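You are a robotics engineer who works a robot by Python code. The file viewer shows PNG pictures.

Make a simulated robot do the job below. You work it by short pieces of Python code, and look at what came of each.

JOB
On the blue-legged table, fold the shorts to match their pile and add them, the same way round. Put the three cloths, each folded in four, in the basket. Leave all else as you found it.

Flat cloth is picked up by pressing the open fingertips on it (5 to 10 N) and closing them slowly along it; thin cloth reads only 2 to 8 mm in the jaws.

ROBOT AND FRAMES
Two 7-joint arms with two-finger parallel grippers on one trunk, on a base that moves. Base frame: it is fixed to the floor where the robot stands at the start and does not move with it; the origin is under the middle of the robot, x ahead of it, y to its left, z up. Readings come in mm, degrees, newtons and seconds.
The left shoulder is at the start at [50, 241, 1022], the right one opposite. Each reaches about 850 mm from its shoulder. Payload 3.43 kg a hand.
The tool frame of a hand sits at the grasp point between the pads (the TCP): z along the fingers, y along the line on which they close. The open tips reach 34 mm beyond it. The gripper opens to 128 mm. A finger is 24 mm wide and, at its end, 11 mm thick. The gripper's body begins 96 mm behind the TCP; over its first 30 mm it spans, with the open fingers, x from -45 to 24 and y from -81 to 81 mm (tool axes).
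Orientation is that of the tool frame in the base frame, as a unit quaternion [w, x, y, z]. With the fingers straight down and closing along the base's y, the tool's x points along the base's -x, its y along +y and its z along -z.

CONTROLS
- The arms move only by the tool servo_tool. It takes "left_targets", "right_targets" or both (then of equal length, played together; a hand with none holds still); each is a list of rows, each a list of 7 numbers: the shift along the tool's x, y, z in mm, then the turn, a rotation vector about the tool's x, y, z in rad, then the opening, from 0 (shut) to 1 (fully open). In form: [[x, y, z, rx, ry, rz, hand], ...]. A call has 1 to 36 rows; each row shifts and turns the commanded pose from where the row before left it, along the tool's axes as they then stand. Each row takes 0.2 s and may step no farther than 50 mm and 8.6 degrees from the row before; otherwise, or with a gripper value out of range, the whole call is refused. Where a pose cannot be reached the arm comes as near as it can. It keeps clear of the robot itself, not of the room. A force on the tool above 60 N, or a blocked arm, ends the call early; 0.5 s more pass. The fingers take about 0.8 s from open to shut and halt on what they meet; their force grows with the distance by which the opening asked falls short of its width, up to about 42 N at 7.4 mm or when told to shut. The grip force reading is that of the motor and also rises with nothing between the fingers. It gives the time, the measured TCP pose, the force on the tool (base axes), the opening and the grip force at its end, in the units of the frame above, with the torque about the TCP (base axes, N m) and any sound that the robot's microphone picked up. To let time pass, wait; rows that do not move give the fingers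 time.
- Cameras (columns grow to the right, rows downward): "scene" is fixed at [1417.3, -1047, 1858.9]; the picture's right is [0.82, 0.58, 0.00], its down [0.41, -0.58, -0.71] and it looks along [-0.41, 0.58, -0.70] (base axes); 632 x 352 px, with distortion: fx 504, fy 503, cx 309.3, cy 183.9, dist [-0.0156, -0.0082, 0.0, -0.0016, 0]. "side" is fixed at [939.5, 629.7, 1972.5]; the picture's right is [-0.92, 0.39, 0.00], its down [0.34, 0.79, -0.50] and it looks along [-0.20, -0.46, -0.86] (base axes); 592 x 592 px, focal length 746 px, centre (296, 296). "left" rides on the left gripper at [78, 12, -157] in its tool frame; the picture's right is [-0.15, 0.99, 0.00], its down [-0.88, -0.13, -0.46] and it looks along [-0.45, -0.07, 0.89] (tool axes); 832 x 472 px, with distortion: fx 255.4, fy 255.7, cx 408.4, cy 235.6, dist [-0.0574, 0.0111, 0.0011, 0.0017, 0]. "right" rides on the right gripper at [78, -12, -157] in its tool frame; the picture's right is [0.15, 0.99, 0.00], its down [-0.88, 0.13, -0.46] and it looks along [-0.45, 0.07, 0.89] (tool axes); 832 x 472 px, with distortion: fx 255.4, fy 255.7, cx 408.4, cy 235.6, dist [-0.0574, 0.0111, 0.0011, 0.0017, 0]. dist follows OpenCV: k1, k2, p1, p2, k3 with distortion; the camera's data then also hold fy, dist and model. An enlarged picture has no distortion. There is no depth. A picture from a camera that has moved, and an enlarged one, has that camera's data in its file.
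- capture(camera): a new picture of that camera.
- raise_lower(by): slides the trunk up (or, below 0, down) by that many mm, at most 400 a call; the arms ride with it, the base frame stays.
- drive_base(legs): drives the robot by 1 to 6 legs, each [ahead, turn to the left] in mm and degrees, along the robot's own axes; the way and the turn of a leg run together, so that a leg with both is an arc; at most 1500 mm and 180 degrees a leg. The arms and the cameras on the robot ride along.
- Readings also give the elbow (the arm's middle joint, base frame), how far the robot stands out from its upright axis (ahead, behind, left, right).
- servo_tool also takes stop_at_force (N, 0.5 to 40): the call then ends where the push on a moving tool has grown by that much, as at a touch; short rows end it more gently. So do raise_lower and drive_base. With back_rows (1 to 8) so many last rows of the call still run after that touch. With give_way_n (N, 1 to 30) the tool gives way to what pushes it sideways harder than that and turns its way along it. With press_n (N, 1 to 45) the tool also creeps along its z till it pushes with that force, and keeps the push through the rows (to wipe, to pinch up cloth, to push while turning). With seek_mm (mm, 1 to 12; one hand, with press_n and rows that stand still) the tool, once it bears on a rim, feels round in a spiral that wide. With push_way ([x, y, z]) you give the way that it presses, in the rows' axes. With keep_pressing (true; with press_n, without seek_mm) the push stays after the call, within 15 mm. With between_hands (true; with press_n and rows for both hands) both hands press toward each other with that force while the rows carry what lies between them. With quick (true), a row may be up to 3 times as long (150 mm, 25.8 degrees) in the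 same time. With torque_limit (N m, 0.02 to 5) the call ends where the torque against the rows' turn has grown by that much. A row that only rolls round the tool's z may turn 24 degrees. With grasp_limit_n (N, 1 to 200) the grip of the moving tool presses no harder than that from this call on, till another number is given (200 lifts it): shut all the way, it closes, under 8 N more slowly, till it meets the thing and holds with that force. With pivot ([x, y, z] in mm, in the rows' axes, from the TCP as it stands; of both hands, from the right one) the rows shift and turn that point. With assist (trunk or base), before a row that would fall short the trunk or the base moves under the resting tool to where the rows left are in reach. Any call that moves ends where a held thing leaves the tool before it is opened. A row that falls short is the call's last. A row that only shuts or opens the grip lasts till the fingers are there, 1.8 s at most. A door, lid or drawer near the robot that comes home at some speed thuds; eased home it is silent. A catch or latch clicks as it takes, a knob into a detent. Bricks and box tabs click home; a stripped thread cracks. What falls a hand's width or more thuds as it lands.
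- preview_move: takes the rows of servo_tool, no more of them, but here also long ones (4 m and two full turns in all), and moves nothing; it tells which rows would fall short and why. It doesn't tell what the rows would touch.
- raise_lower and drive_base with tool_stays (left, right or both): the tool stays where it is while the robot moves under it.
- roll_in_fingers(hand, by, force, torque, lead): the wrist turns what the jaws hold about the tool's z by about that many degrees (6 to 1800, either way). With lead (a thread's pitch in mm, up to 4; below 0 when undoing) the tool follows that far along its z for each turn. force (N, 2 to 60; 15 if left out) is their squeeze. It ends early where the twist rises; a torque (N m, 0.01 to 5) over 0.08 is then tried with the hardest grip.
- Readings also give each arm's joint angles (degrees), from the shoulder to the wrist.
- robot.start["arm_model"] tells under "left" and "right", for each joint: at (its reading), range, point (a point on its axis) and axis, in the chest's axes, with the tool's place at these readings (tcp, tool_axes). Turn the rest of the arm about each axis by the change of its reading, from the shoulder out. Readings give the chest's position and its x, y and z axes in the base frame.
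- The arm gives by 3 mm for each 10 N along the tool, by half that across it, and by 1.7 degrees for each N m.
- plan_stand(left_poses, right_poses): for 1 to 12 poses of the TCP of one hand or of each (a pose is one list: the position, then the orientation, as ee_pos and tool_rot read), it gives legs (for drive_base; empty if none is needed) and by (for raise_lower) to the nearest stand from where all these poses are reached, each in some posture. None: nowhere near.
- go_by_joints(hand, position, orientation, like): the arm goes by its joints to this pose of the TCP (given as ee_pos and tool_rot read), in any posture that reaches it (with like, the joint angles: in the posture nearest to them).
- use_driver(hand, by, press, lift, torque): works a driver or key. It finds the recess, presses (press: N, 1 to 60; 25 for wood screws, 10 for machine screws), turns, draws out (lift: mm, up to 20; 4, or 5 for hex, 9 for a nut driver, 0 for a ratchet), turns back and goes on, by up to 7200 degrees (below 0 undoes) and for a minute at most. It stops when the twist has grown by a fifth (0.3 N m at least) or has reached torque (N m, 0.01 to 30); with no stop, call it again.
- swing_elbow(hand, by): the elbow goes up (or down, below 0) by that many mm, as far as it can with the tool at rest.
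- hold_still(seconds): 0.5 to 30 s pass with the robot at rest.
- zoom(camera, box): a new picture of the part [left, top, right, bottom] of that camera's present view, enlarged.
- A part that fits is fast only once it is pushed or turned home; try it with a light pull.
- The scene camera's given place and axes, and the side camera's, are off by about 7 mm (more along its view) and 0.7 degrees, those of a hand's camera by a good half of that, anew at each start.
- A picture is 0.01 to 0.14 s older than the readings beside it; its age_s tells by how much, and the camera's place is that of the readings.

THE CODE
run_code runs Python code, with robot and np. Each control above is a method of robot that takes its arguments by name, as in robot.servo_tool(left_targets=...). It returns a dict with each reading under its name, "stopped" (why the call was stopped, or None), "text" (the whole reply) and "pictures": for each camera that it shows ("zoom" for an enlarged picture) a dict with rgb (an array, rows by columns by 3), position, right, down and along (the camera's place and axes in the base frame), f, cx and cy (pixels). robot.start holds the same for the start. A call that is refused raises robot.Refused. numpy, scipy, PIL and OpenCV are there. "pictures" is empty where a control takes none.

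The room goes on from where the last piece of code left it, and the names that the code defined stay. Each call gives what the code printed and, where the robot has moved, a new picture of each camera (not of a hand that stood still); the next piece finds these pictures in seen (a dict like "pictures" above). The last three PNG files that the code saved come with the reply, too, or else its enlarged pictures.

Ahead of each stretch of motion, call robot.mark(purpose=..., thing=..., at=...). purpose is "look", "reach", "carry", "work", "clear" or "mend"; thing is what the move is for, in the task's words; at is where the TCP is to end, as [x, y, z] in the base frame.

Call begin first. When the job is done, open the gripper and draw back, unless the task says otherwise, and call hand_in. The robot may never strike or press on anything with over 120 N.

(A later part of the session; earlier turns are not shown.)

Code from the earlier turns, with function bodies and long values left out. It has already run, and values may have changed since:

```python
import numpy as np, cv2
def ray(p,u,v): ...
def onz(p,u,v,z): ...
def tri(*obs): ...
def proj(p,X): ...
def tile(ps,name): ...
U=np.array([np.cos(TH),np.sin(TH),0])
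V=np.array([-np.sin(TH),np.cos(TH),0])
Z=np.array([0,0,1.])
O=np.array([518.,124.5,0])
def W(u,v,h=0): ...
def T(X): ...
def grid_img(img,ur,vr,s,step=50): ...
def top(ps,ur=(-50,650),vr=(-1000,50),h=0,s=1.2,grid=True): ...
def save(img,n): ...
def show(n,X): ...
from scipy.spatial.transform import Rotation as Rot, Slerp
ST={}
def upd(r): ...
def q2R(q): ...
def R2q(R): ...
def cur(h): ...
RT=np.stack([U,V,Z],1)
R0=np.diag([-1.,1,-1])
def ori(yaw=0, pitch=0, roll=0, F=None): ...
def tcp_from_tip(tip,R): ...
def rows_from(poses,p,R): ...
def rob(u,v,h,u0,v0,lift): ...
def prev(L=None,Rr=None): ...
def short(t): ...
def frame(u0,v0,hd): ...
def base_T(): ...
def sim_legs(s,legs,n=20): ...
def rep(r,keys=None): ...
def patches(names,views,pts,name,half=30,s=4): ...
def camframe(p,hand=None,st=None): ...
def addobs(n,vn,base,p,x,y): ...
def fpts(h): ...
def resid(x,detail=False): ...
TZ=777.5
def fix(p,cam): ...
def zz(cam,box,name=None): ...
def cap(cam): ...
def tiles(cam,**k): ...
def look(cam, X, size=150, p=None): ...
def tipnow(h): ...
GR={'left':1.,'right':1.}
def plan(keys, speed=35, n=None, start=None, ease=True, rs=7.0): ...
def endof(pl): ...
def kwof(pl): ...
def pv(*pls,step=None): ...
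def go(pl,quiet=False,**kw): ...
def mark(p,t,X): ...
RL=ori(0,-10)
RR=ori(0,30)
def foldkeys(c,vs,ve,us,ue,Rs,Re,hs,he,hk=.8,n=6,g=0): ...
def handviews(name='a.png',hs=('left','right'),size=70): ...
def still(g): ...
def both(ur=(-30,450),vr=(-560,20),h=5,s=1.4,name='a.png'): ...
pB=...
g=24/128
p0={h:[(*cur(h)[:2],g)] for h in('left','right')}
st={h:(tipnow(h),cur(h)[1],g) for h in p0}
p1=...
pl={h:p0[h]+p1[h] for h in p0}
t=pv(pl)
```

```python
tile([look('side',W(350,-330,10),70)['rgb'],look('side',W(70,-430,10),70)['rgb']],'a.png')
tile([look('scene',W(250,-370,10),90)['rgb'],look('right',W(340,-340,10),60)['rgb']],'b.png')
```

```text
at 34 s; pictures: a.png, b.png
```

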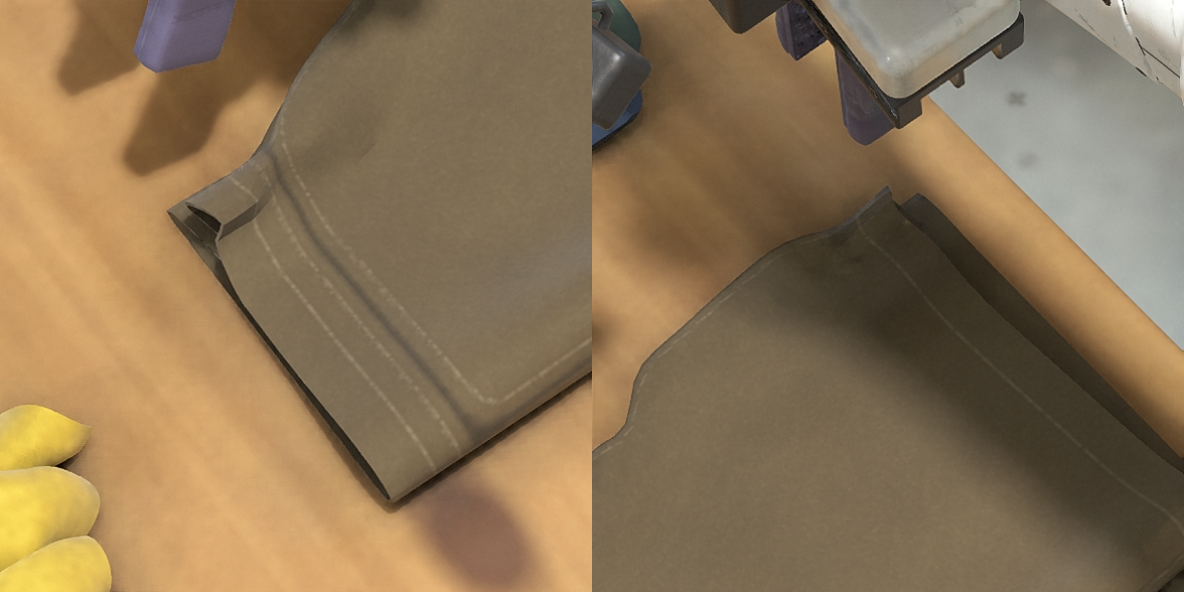

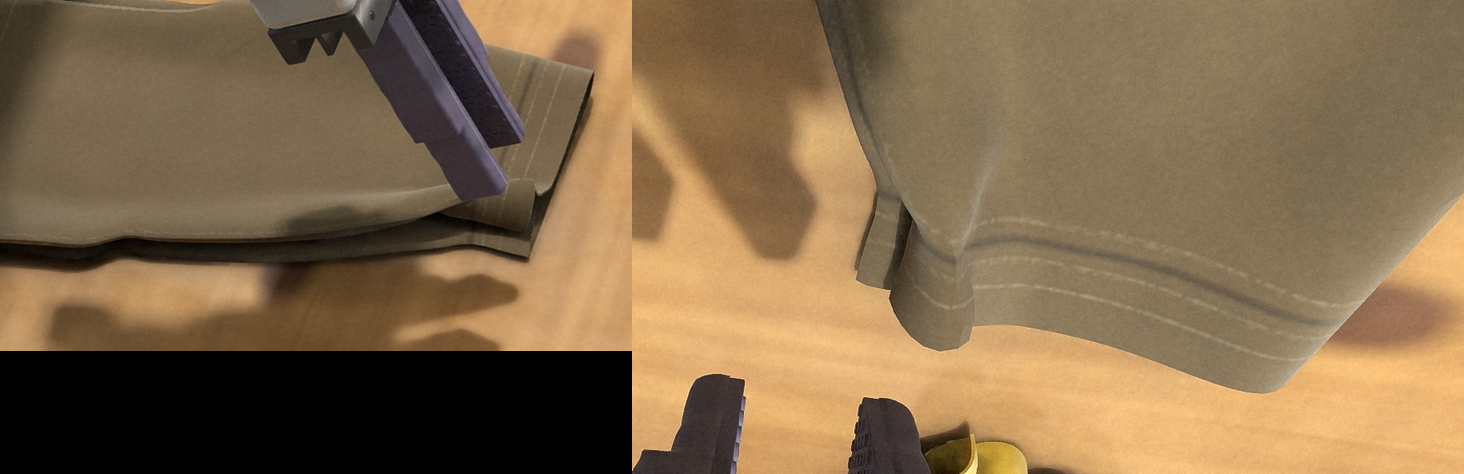

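```python
def Tmat(s):
    M=np.eye(4); M[:3,:3]=RT@Rot.from_euler('z',s[2],degrees=True).as_matrix(); M[:3,3]=O+s[0]*U+s[1]*V; return M
def before(snew,lift=0):
    M=Tmat(base_T())@np.linalg.inv(Tmat(snew))
    return lambda tip,R,g:(M[:3,:3]@tip+M[:3,3]-[0,0,lift],M[:3,:3]@R,g)
legs=[[58,-5.2]]; sn=sim_legs(base_T(),legs)[-1]; print(sn)
RG=ori(-90,0,-9); print(RT.T@RG)
gW=50/128
RE=ori(-180,0,0)
for lift in(0,80):
    B=before(sn,lift)
    pA=plan({'left':[(W(80,-350,130),ori(0,-5,-10),.3),B(W(200,-90,170),ori(0,0,0),.4)],'right':[(W(325,-375,100),ori(-40,15,-3),.3),B(W(350,-333,70),RG,gW)]})
    e=endof(pA)
    p2=plan({'right':[B(W(343,-333,6),RG,gW)]},start=e)
    p3=plan({'right':[B(W(310,-340,110),ori(-92,0,0),0),B(W(215,-390,290),ori(-110,0,0),0),B(W(190,-560,360),ori(-155,0,0),0),B(W(192,-715,345),RE,0)]},start=endof(p2))
    p4=plan({'right':[B(W(192,-690,315),RE,0),B(W(192,-560,205),RE,0),B(W(192,-660,150),RE,0),B(W(192,-715,45),RE,0)]},start=endof(p3))
    print(lift,pv(pA,p2,p3,p4))
```

```text
[-187.7 -307.9    0. ]
[[-0.   1.  -0.2]
 [ 1.   0.  -0. ]
 [ 0.  -0.2 -1. ]]
0 [[17, 4, 22, 15] rows->36] every row is in reach
80 [[17, 4, 22, 15] rows->36] every row is in reach
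at 34 s; pictures: scene, side
```

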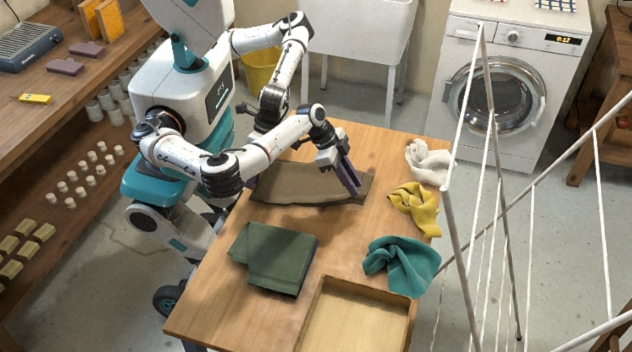

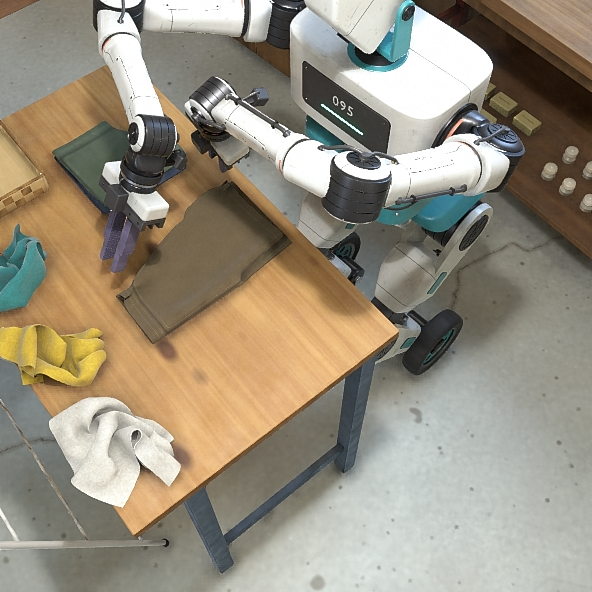

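```python
B=before(sn,0)
pA=plan({'left':[(W(80,-350,130),ori(0,-5,-10),.3),B(W(190,-40,160),ori(0,0,0),.4)],'right':[(W(325,-375,100),ori(-40,15,-3),.3),B(W(350,-333,70),RG,gW)]},speed=40)
t=pv(pA); print(t)
if 'every row' in t:
    mark('reach','shorts',tcp_from_tip(W(343,-333,6),RG)); r=go(pA)
    r=rep(robot.drive_base(legs=legs)); print(base_T())
    both(h=10); save(top(tiles('right',ur=(250,420),vr=(-420,-220)),ur=(250,420),vr=(-420,-220),h=10,s=3.5),'b.png')
```

```text
[[17] rows->17] every row is in reach
t=38.2 stopped=None
 left: tipT=[106.7 -10.1 161.5] w=51.4 gf=0.0 F=[0.2, -0.8, -1.1] q=[131.6, 57.1, -105.0, 110.3, 117.9, -101.5, 53.1] el=[-101.7  195.4  363.5]
 right: tipT=[ 292.3 -286.9   69.4] w=49.0 gf=0.1 F=[0.0, 0.1, -0.4] q=[100.3, -1.7, -91.5, 41.3, -75.7, 103.6, -45.3] el=[ 122.7 -490.6  299.5]
  ["left joints allow a turn about the tool's z of: [230.0, -130.0]", "right joints allow a turn about the tool's z of: [220.0, -120.0]"]
t=39.4 stopped=None
 left: tipT=[189.6 -40.8 161.8] w=51.4 gf=0.0 F=[-0.7, -1.1, -0.9] q=[131.7, 56.9, -105.0, 110.5, 117.7, -101.5, 53.3] el=[  0.6 181.7 363.5]
 right: tipT=[ 349.7 -332.9   69.7] w=49.0 gf=0.0 F=[1.1, 2.6, 1.2] q=[100.2, -1.5, -91.3, 41.4, -75.6, 103.4, -45.5] el=[ 162.4 -522.1  298.5]
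[-194.6 -310.7    0. ]
at 39 s; pictures: scene, right, left, side, a.png, b.png
```

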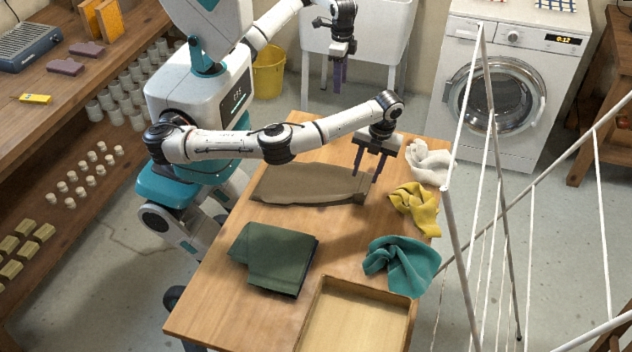

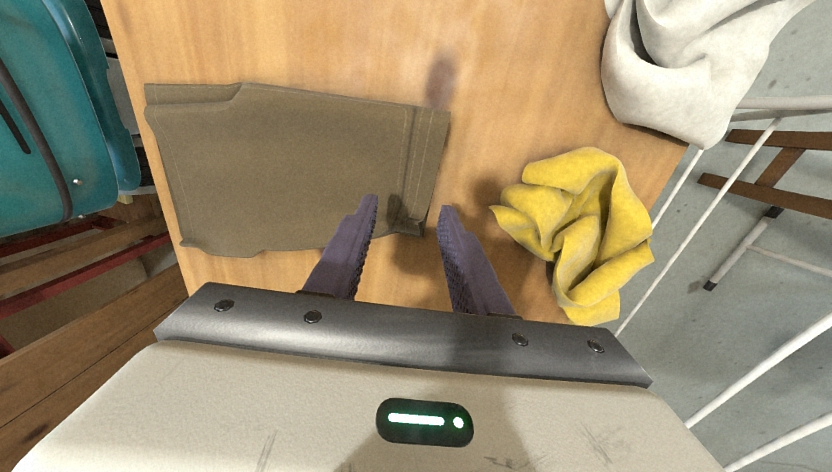

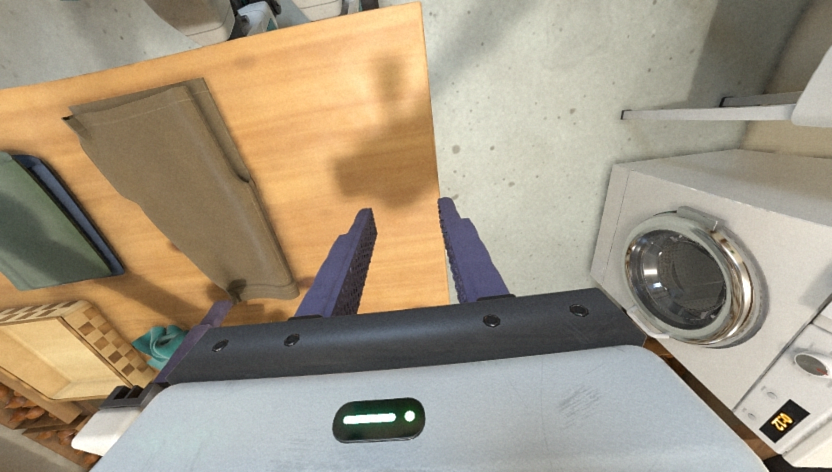

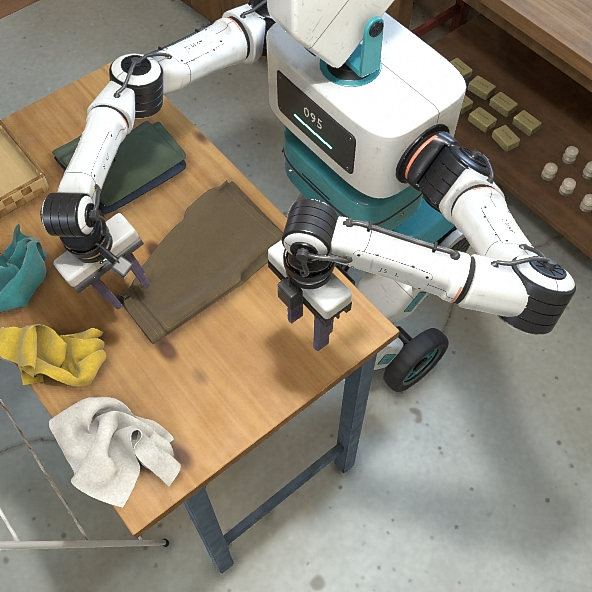

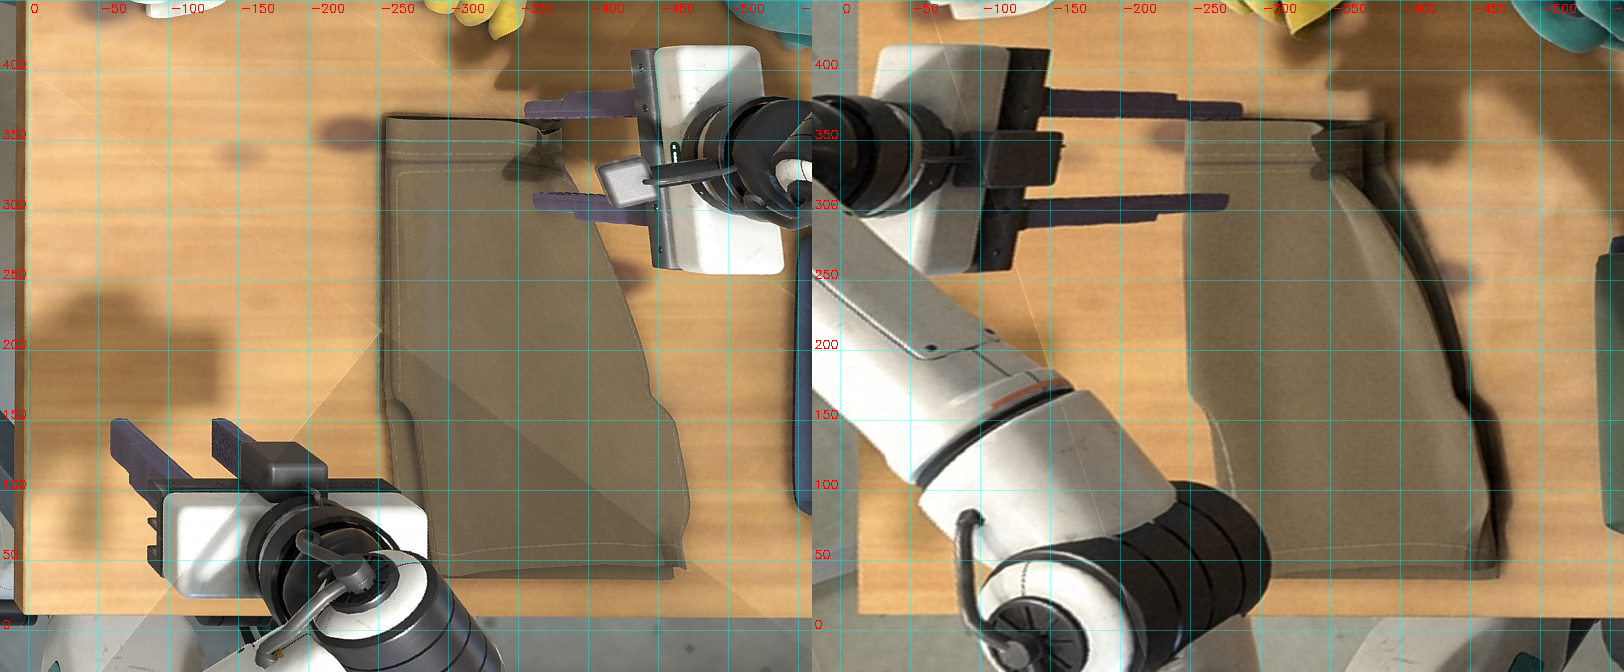

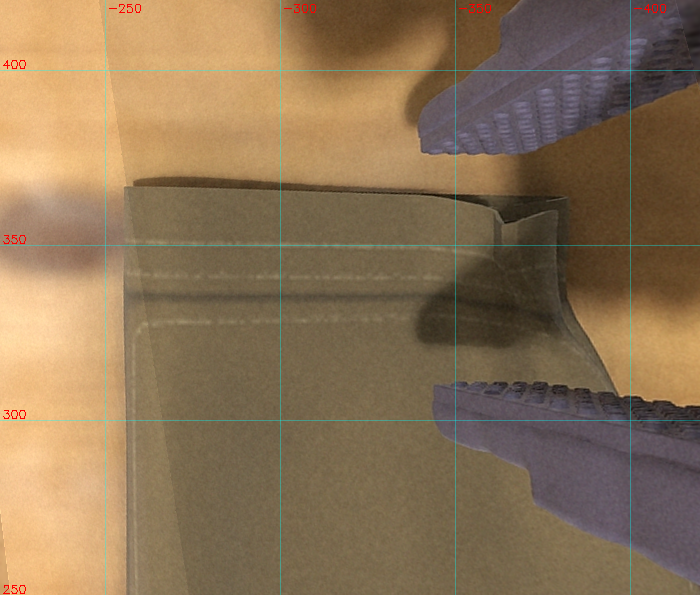

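```python
p=plan({'right':[(W(343.5,-328,7.5),RG,gW)]},speed=22)
r=go(p)
def pinch(hs,g0,push=None,n=7,steps=4,pre=3):
    kw={h+'_targets':[still(g0[h] if isinstance(g0,dict) else g0)]*pre+[still(g) for g in np.linspace(g0[h] if isinstance(g0,dict) else g0,0,steps+1)[1:]] for h in hs}
    if push is None: push=np.mean([cur(h)[1].T@(-Z) for h in hs],0)
    r=rep(robot.servo_tool(**kw,press_n=n,push_way=[float(a) for a in push]))
    for h in hs: GR[h]=0
    return r
r=pinch(['right'],gW)
tile([look('side',tipnow('right'),70)['rgb'],look('right',tipnow('right'),50)['rgb']],'a.png'); tile([look('scene',tipnow('right'),70)['rgb']],'b.png')
```

```text
t=40.8 stopped=None
 left: tipT=[189.7 -40.7 161.8] w=51.4 gf=0.1 F=[-0.9, -1.0, -1.4] q=[131.7, 57.0, -105.0, 110.5, 117.7, -101.5, 53.3] el=[  0.6 181.7 363.5]
 right: tipT=[ 343.7 -328.     7.7] w=49.0 gf=0.2 F=[2.9, 0.4, 2.3] q=[94.6, 0.5, -93.2, 47.5, -77.8, 97.2, -42.5] el=[ 167.5 -533.   268.5]
  ["right joints allow a turn about the tool's z of: [220.0, -130.0]"]
t=47.5 stopped=None
 left: tipT=[189.  -40.8 162.2] w=51.4 gf=0.1 F=[-0.5, -0.2, 0.3] q=[131.7, 56.9, -105.0, 110.5, 117.7, -101.5, 53.3] el=[  0.6 181.7 363.5]
 right: tipT=[ 342.3 -328.1   13. ] w=4.5 gf=42.2 F=[-1.7, -0.3, 7.2] q=[95.0, 1.0, -92.9, 48.5, -77.7, 97.3, -42.3] el=[ 166.9 -534.9  270.5]
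at 47 s; pictures: scene, right, side, a.png, b.png
```

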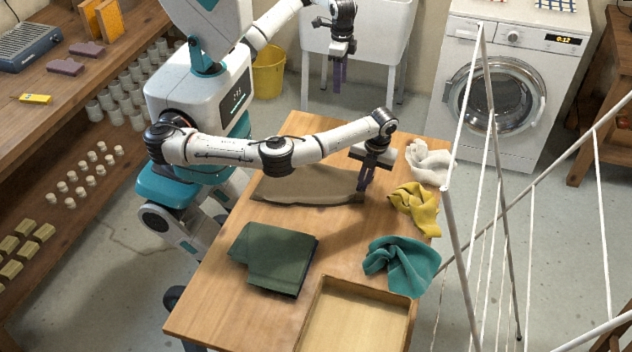

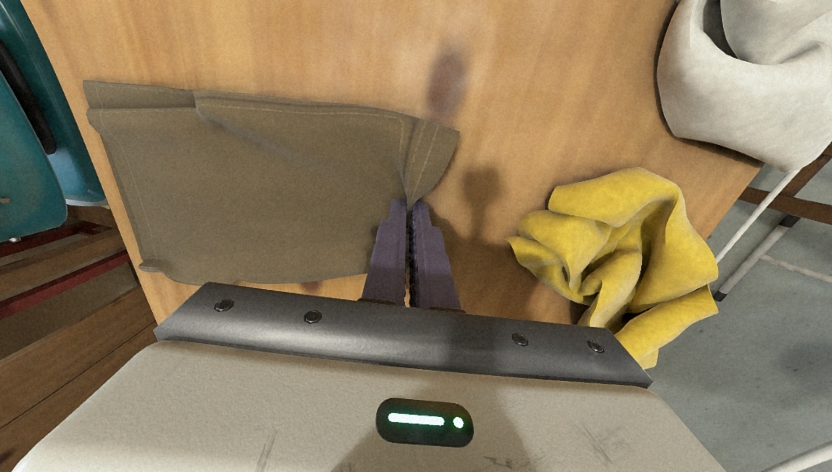

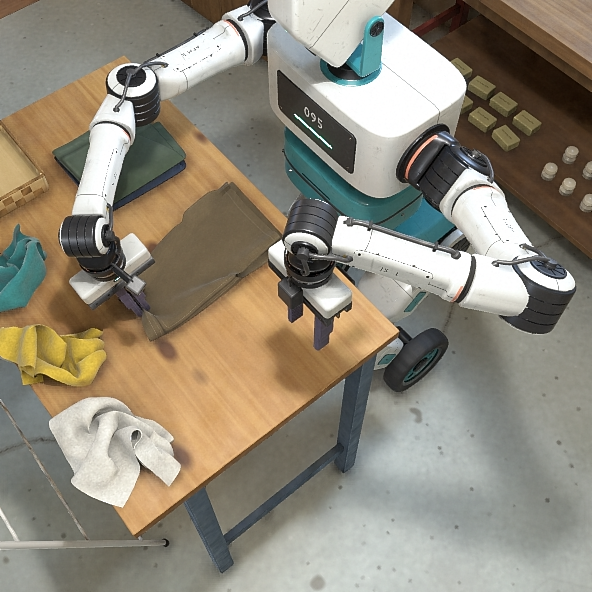

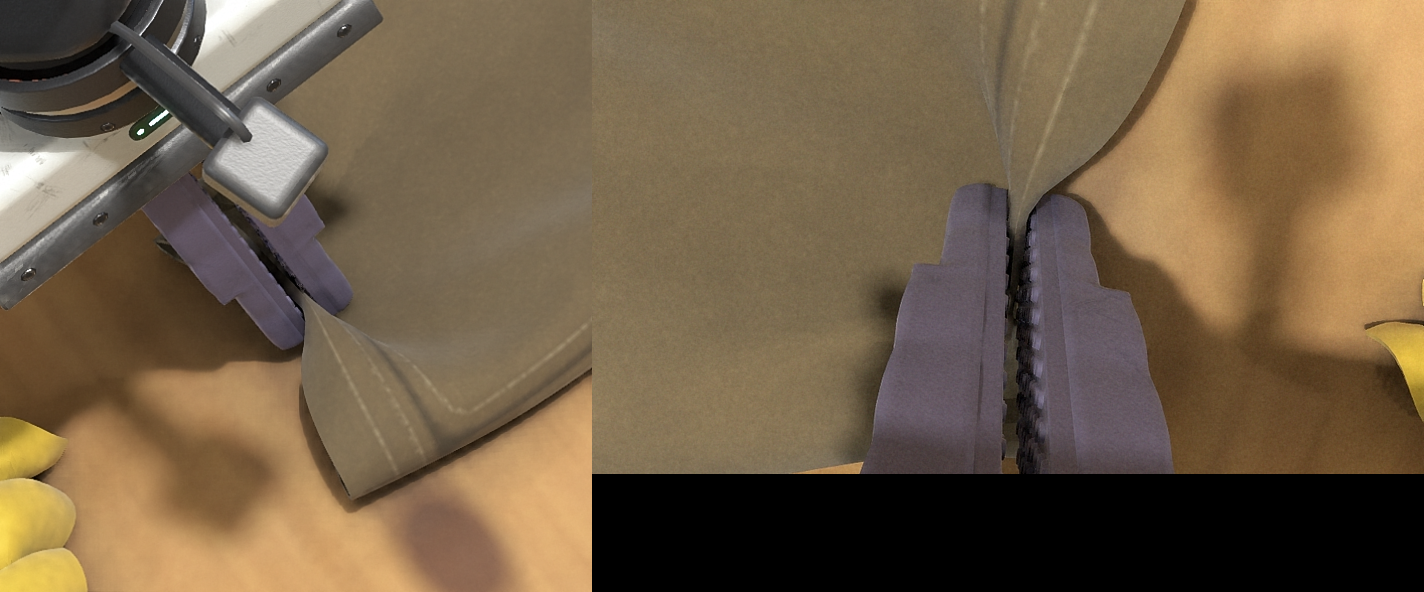

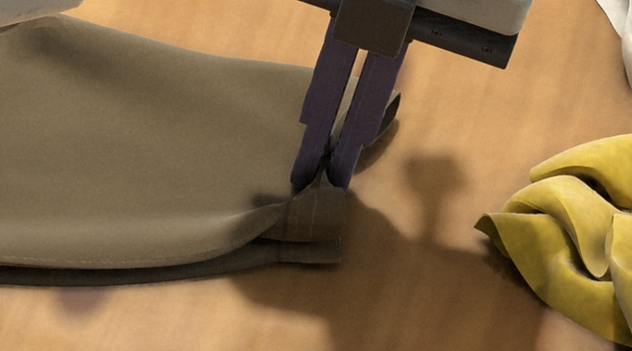

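```python
p=plan({'right':[(W(330,-330,60),ori(-90,0,-5),0)]},speed=20)
mark('carry','shorts',tcp_from_tip(W(192,-715,45),RE)); r=go(p)
tile([look('side',tipnow('right')-20*Z,90)['rgb'],look('left',tipnow('right')-20*Z,90)['rgb']],'a.png'); tile([look('scene',tipnow('right')-20*Z,70)['rgb'],look('right',tipnow('right'),70)['rgb']],'b.png')
```

```text
t=48.9 stopped=None
 left: tipT=[189.7 -40.8 162. ] w=51.4 gf=0.1 F=[0.0, 0.3, 0.3] q=[131.7, 56.9, -105.0, 110.5, 117.7, -101.5, 53.3] el=[  0.6 181.7 363.5]
 right: tipT=[ 331.  -329.9   55.6] w=4.2 gf=41.7 F=[0.3, 1.0, -2.6] q=[99.8, 5.4, -91.1, 59.3, -77.4, 98.0, -35.5] el=[ 164.  -559.1  296.5]
  ["right joints allow a turn about the tool's z of: [210.0, -130.0]"]
at 49 s; pictures: scene, right, side, a.png, b.png
```

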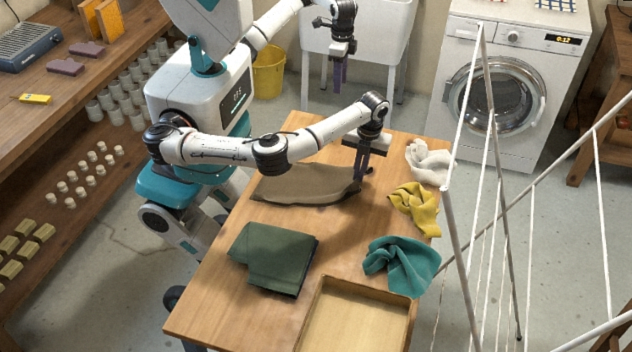

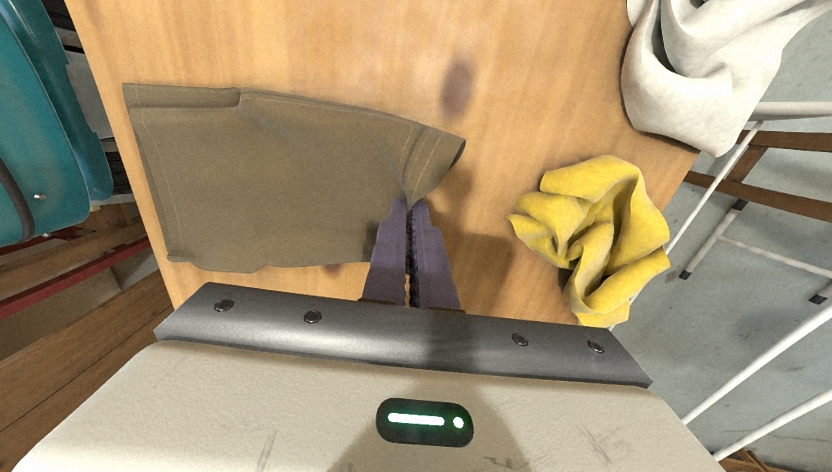

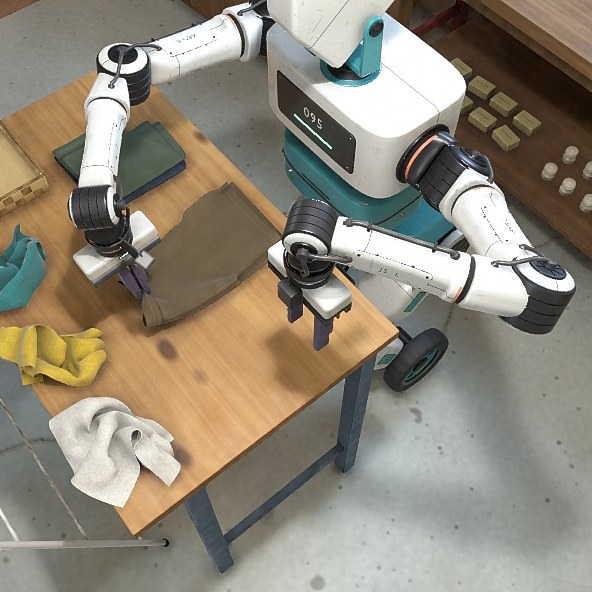

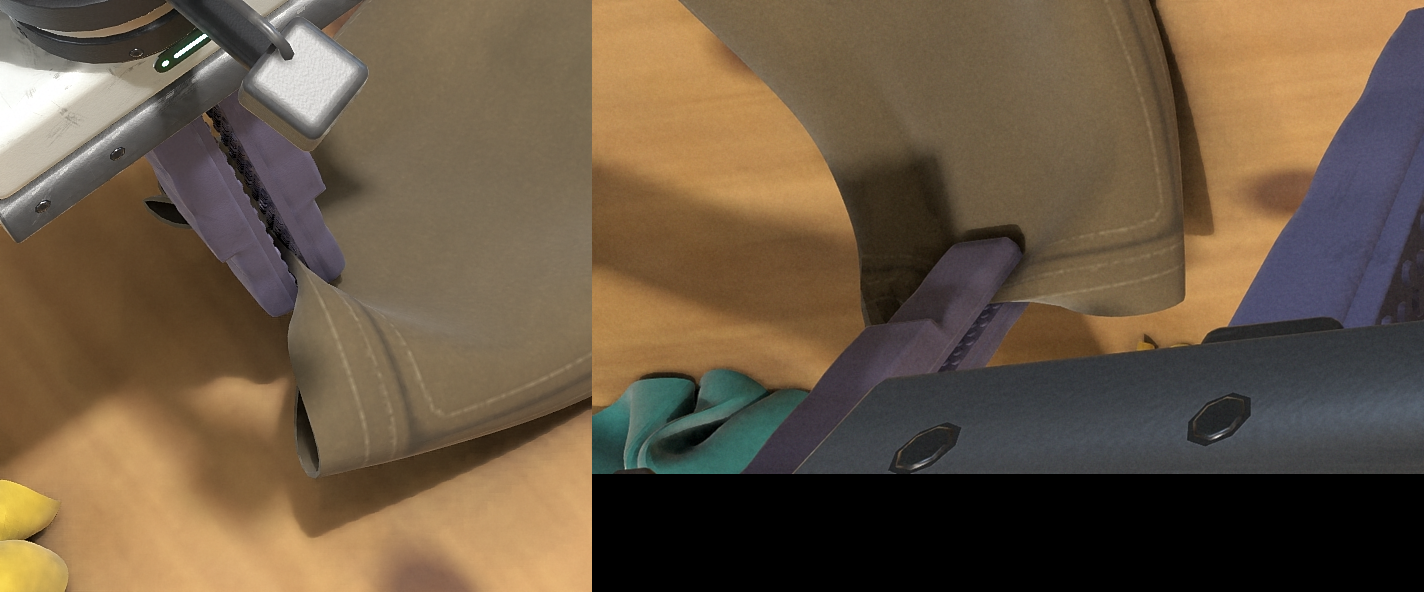

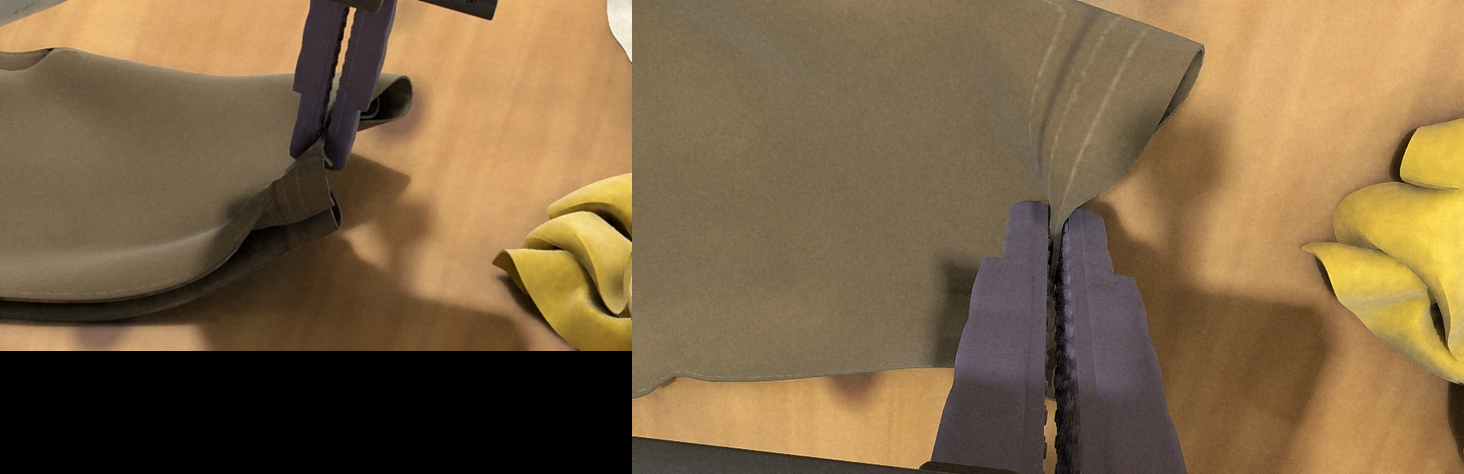

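```python
p3=plan({'right':[(W(280,-340,180),ori(-93,0,0),0),(W(215,-385,305),ori(-110,0,0),0),(W(192,-550,360),ori(-155,0,0),0),(W(192,-700,352),RE,0)]},speed=28,rs=5)
t=pv(p3); print(t)
if 'every row' in t:
    r=go(p3)
    X=tipnow('right')-160*Z
    tile([look('side',X,210)['rgb'],look('left',X,210)['rgb']],'a.png'); tile([look('scene',X,200)['rgb']],'b.png')
```

```text
[[27] rows->27] every row is in reach
t=54.7 stopped=None
 left: tipT=[189.6 -40.8 161.8] w=51.4 gf=0.1 F=[0.8, -0.9, 0.5] q=[131.7, 57.0, -105.0, 110.6, 117.7, -101.4, 53.3] el=[  0.6 181.7 363.5]
 right: tipT=[ 191.4 -700.7  352. ] w=4.2 gf=41.8 F=[1.4, 1.5, -2.7] q=[167.4, 39.6, -145.6, 69.3, -45.0, 115.1, 11.1] el=[ -72.7 -738.3  481.5]
  ["right joints allow a turn about the tool's z of: [160.0, -180.0]"]
at 56 s; pictures: scene, right, side, a.png, b.png
```

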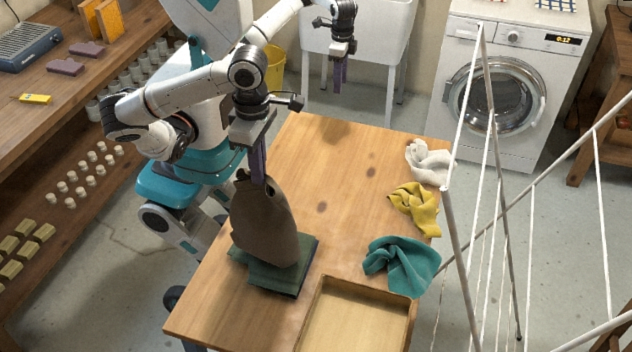

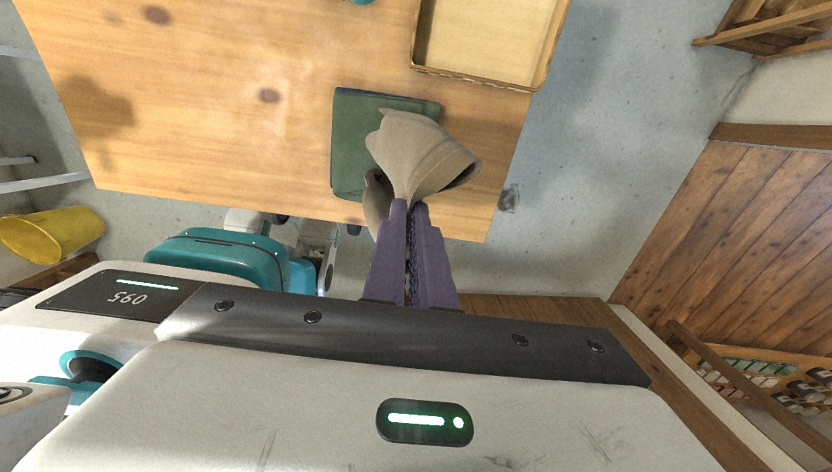

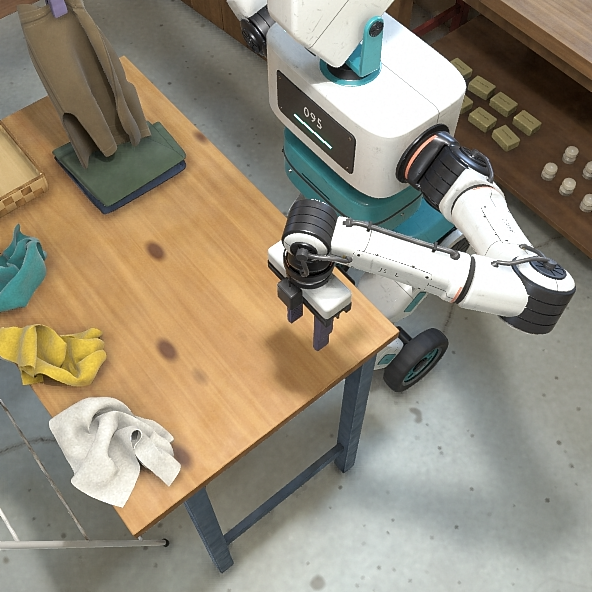

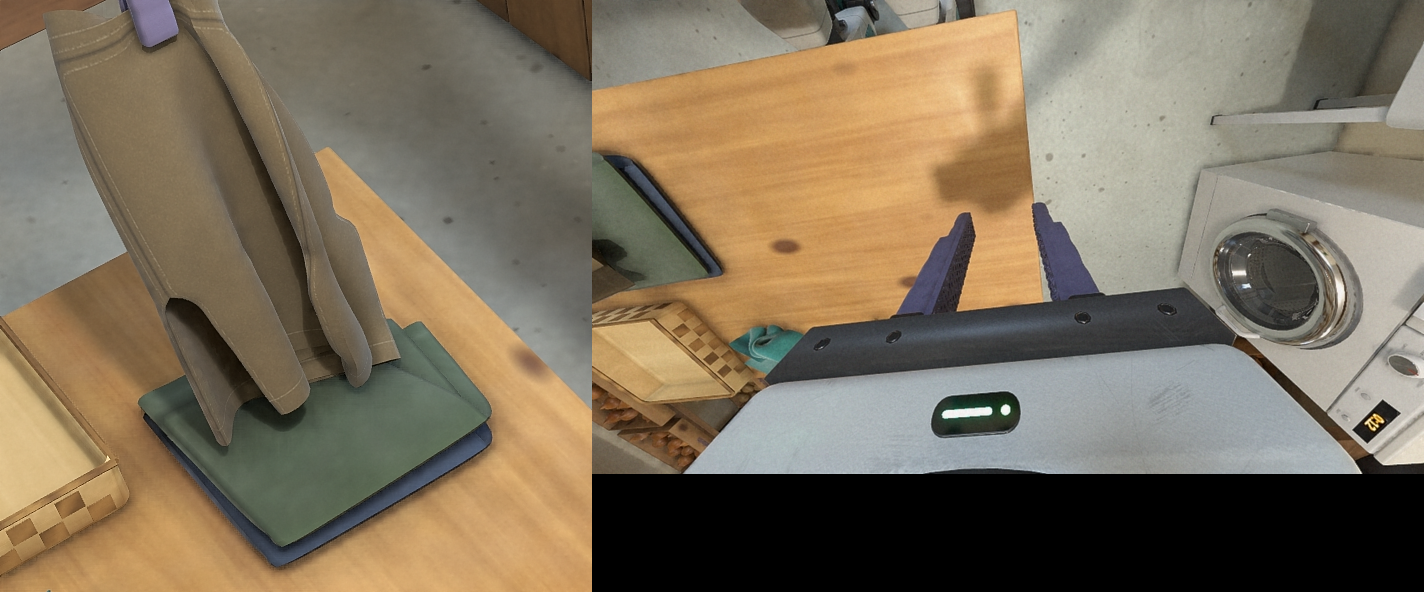

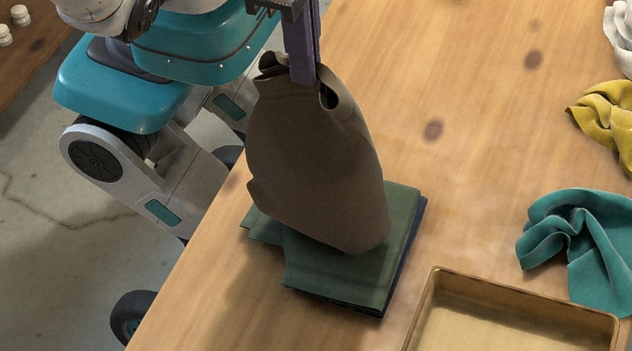

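```python
X=W(170,-690,70)
zs=look('side',X,130); zc=look('scene',X,110); zr=look('right',X,150); zl=look('left',W(170,-670,50),150)
tile([zs['rgb'],zr['rgb']],'a.png'); tile([zc['rgb'],zl['rgb']],'b.png')
```

```text
at 56 s; pictures: a.png, b.png
```

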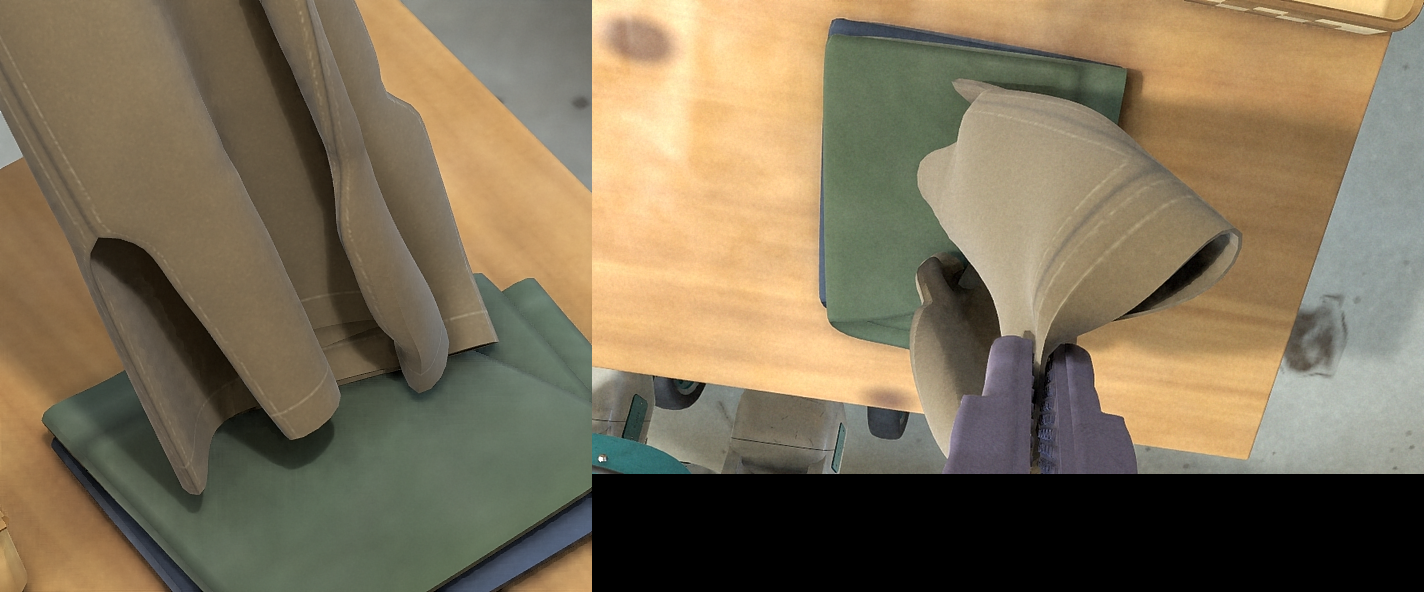

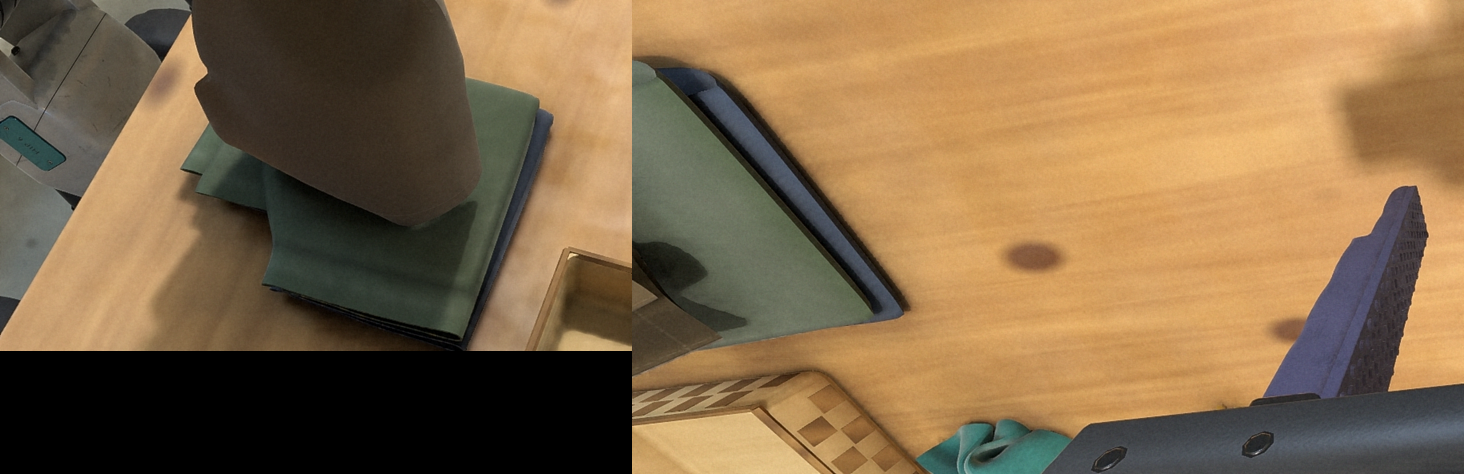

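```python
for n,obs in {'botinner':[(zs,197,494),(zc,481,186),(zr,953-592,81)],'botouter':[(zs,497,342),(zc,222,143)],'topbulge':[(zs,335,405),(zr,918-592,175)],'topouter':[(zs,430,390),(zr,925-592,260)],'crotch':[(zs,97,238),(zr,978-592,97)]}.items():
    X,e=tri(*obs); print(n,T(X),e)
```

```text
botinner [ 259.3 -643.2   43.8] [3.4, 4.2, 4.3]
botouter [  91.9 -656.1   24.3] [7.8, 7.8]
topbulge [ 198.7 -624.5   74.3] [5.8, 5.8]
topouter [ 146.  -631.1   44.9] [0.5, 0.5]
crotch [ 254.9 -664.1  182.4] [2.0, 2.0]
at 56 s; pictures: none, as the robot has not moved
```

```python
def oriv(yaw,lean_u=0,lean_v=0):
    # fingers point toward +u by lean_u and toward +v by lean_v (table axes), whatever the yaw
    return RT@Rot.from_euler('x',lean_v,degrees=True).as_matrix()@Rot.from_euler('y',-lean_u,degrees=True).as_matrix()@Rot.from_euler('z',yaw,degrees=True).as_matrix()@R0
def laykeys(u): return [(W(u-10,-450,352),oriv(-180,0,8),0),(W(u,-200,335),oriv(-180,0,15),0),(W(u,-205,300),oriv(-180,0,15),0),(W(u,-265,260),oriv(-180,0,15),0),(W(u,-345,183),oriv(-180,0,12),0),(W(u,-420,95),oriv(-180,0,8),0),(W(u,-476,16),oriv(-180,0,0),0)]
pr=plan({'right':laykeys(225)},speed=32)
n=len(pr['right']);print(n)
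for ly in(0,-180):
    pl_=plan({'left':[(W(260,70,170),oriv(ly/2),.35),(W(270,60,170),oriv(ly),.35)]},n=n)
    p1={**pr,**pl_}
    for (lu,nu,lv,nv) in [(0,0,-45,-10),(10,0,-45,-20),(15,0,-45,-30),(0,0,-35,-35),(15,-5,-50,0)]:
        a=-10 if ly==0 else 0
        p2=plan({'left':[(W(270,-200,80),oriv(ly,a),.35),(W(268,-322,8),oriv(ly,a),.35)],'right':[(W(170,-420,70),oriv(-180),.35),(W(115,-322,8),oriv(-180),.35)]},start=endof(p1)) if ly==0 else \
           plan({'left':[(W(270,-200,80),oriv(ly,a),.35),(W(268,-322,8),oriv(ly,a),.35)],'right':[(W(170,-420,70),oriv(-90),.35),(W(115,-322,8),oriv(0),.35)]},start=endof(p1))
        if ly==0: continue
        path=[(-400,200,.4),(-600,235,.8),(-715,215,1),(-680,140,1),(-620,115,1),(-565,45,1)]
        p3=plan({'left':[(W(240,v,h),oriv(ly,lu*k,lv*k),0) for v,h,k in path],'right':[(W(87,v,h),oriv(0,nu*k,nv*k),0) for v,h,k in path]},start=endof(p2))
        print((ly,lu,nu,lv,nv),pv(p1,p2,p3)[:600],'\n')
```

```text
32
(-180, 0, 0, -45, -10) [[32, 28, 24] rows->36] left hand would fall short: row 32, 33, 34 (row 32: the arm would meet the robot's body; short by 98.0 mm and 7.0 degrees; another posture of the arm reaches the last pose)
right hand would fall short: row 32, 33 (row 32: joint 1, 6 at its end ; short by 29.0 mm and 0.0 degrees; another posture of the arm reaches the last pose) 

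(-180, 10, 0, -45, -20) [[32, 28, 24] rows->36] left hand would fall short: row 32, 33, 34 (row 32: the arm would meet the robot's body; short by 79.0 mm and 6.0 degrees; another posture of the arm reaches the last pose)
right hand would fall short: row 32, 33 (row 32: joint 1, 6 at its end ; short by 23.0 mm and 1.0 degrees; another posture of the arm reaches the last pose) 

(-180, 15, 0, -45, -30) [[32, 28, 24] rows->36] left hand would fall short: row 32, 33, 34 (row 32: the arm would meet the robot's body; short by 75.0 mm and 6.0 degrees; another posture of the arm reaches the last pose)
right hand would fall short: row 32 (row 32: joint 1, 6 at its end ; short by 11.0 mm and 0.0 degrees; another posture of the arm reaches the last pose) 

(-180, 0, 0, -35, -35) [[32, 28, 24] rows->36] left hand would fall short: row 31, 32, 33, 34, 35 (row 31: the arm would meet the robot's body; short by 32.0 mm and 2.0 degrees; another posture of the arm reaches the last pose)
right hand would fall short: row 32 (row 32: joint 1, 6 at its end ; short by 5.0 mm and 0.0 degrees; another posture of the arm reaches the last pose) 

(-180, 15, -5, -50, 0) [[32, 28, 24] rows->36] left hand would fall short: row 32, 33, 34 (row 32: the arm would meet the robot's body; short by 49.0 mm and 4.0 degrees; another posture of the arm reaches the last pose)
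right hand would fall short: row 32, 33 (row 32: joint 1, 6 at its end ; short by 31.0 mm and 0.0 degrees; another posture of the arm reaches the last pose)
at 56 s; pictures: scene, side
```

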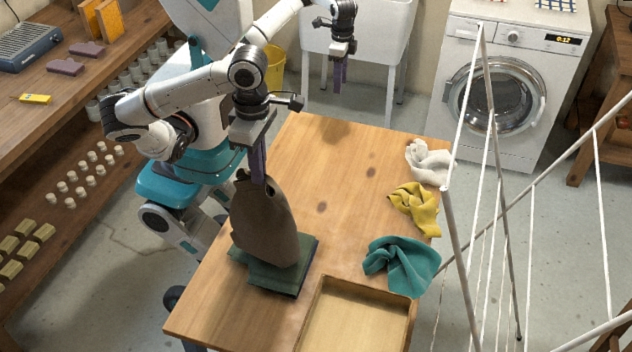

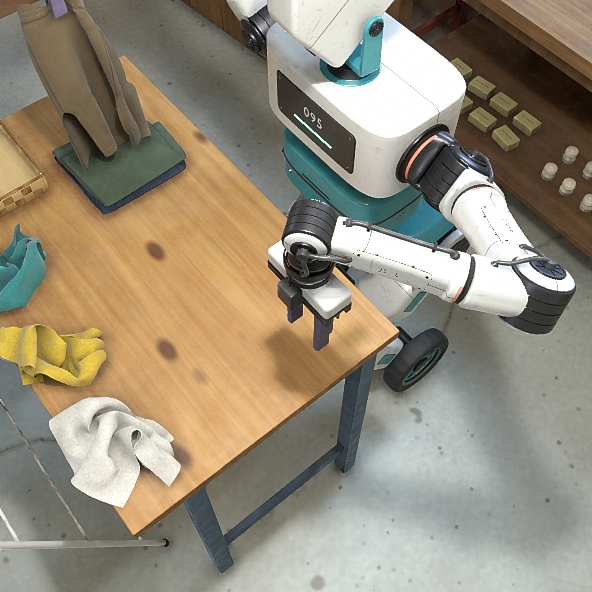

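```python
X=W(-60,-310,0)
zs=look('side',X,260); zc=look('scene',X,260); zr=look('right',X,260)
def drawbox(p,x,y,hs):
    im=p['rgb'].copy(); M=Tmat(base_T())
    for h,c in zip(hs,[(255,0,0),(255,255,0),(255,0,255)]):
        P=np.array([(M@[a,b,TZ+h,1])[:3] for a,b in [(-100,y),(x,y),(x,-y),(-100,-y)]]); q=proj(p,P).astype(np.int32); cv2.polylines(im,[q],False,c,1)
    return im
tile([drawbox(p,125,150,[-60,0,60]) for p in(zs,zr)],'a.png'); save(drawbox(zc,125,150,[-60,0,60]),'b.png')
```

```text
at 56 s; pictures: a.png, b.png
```

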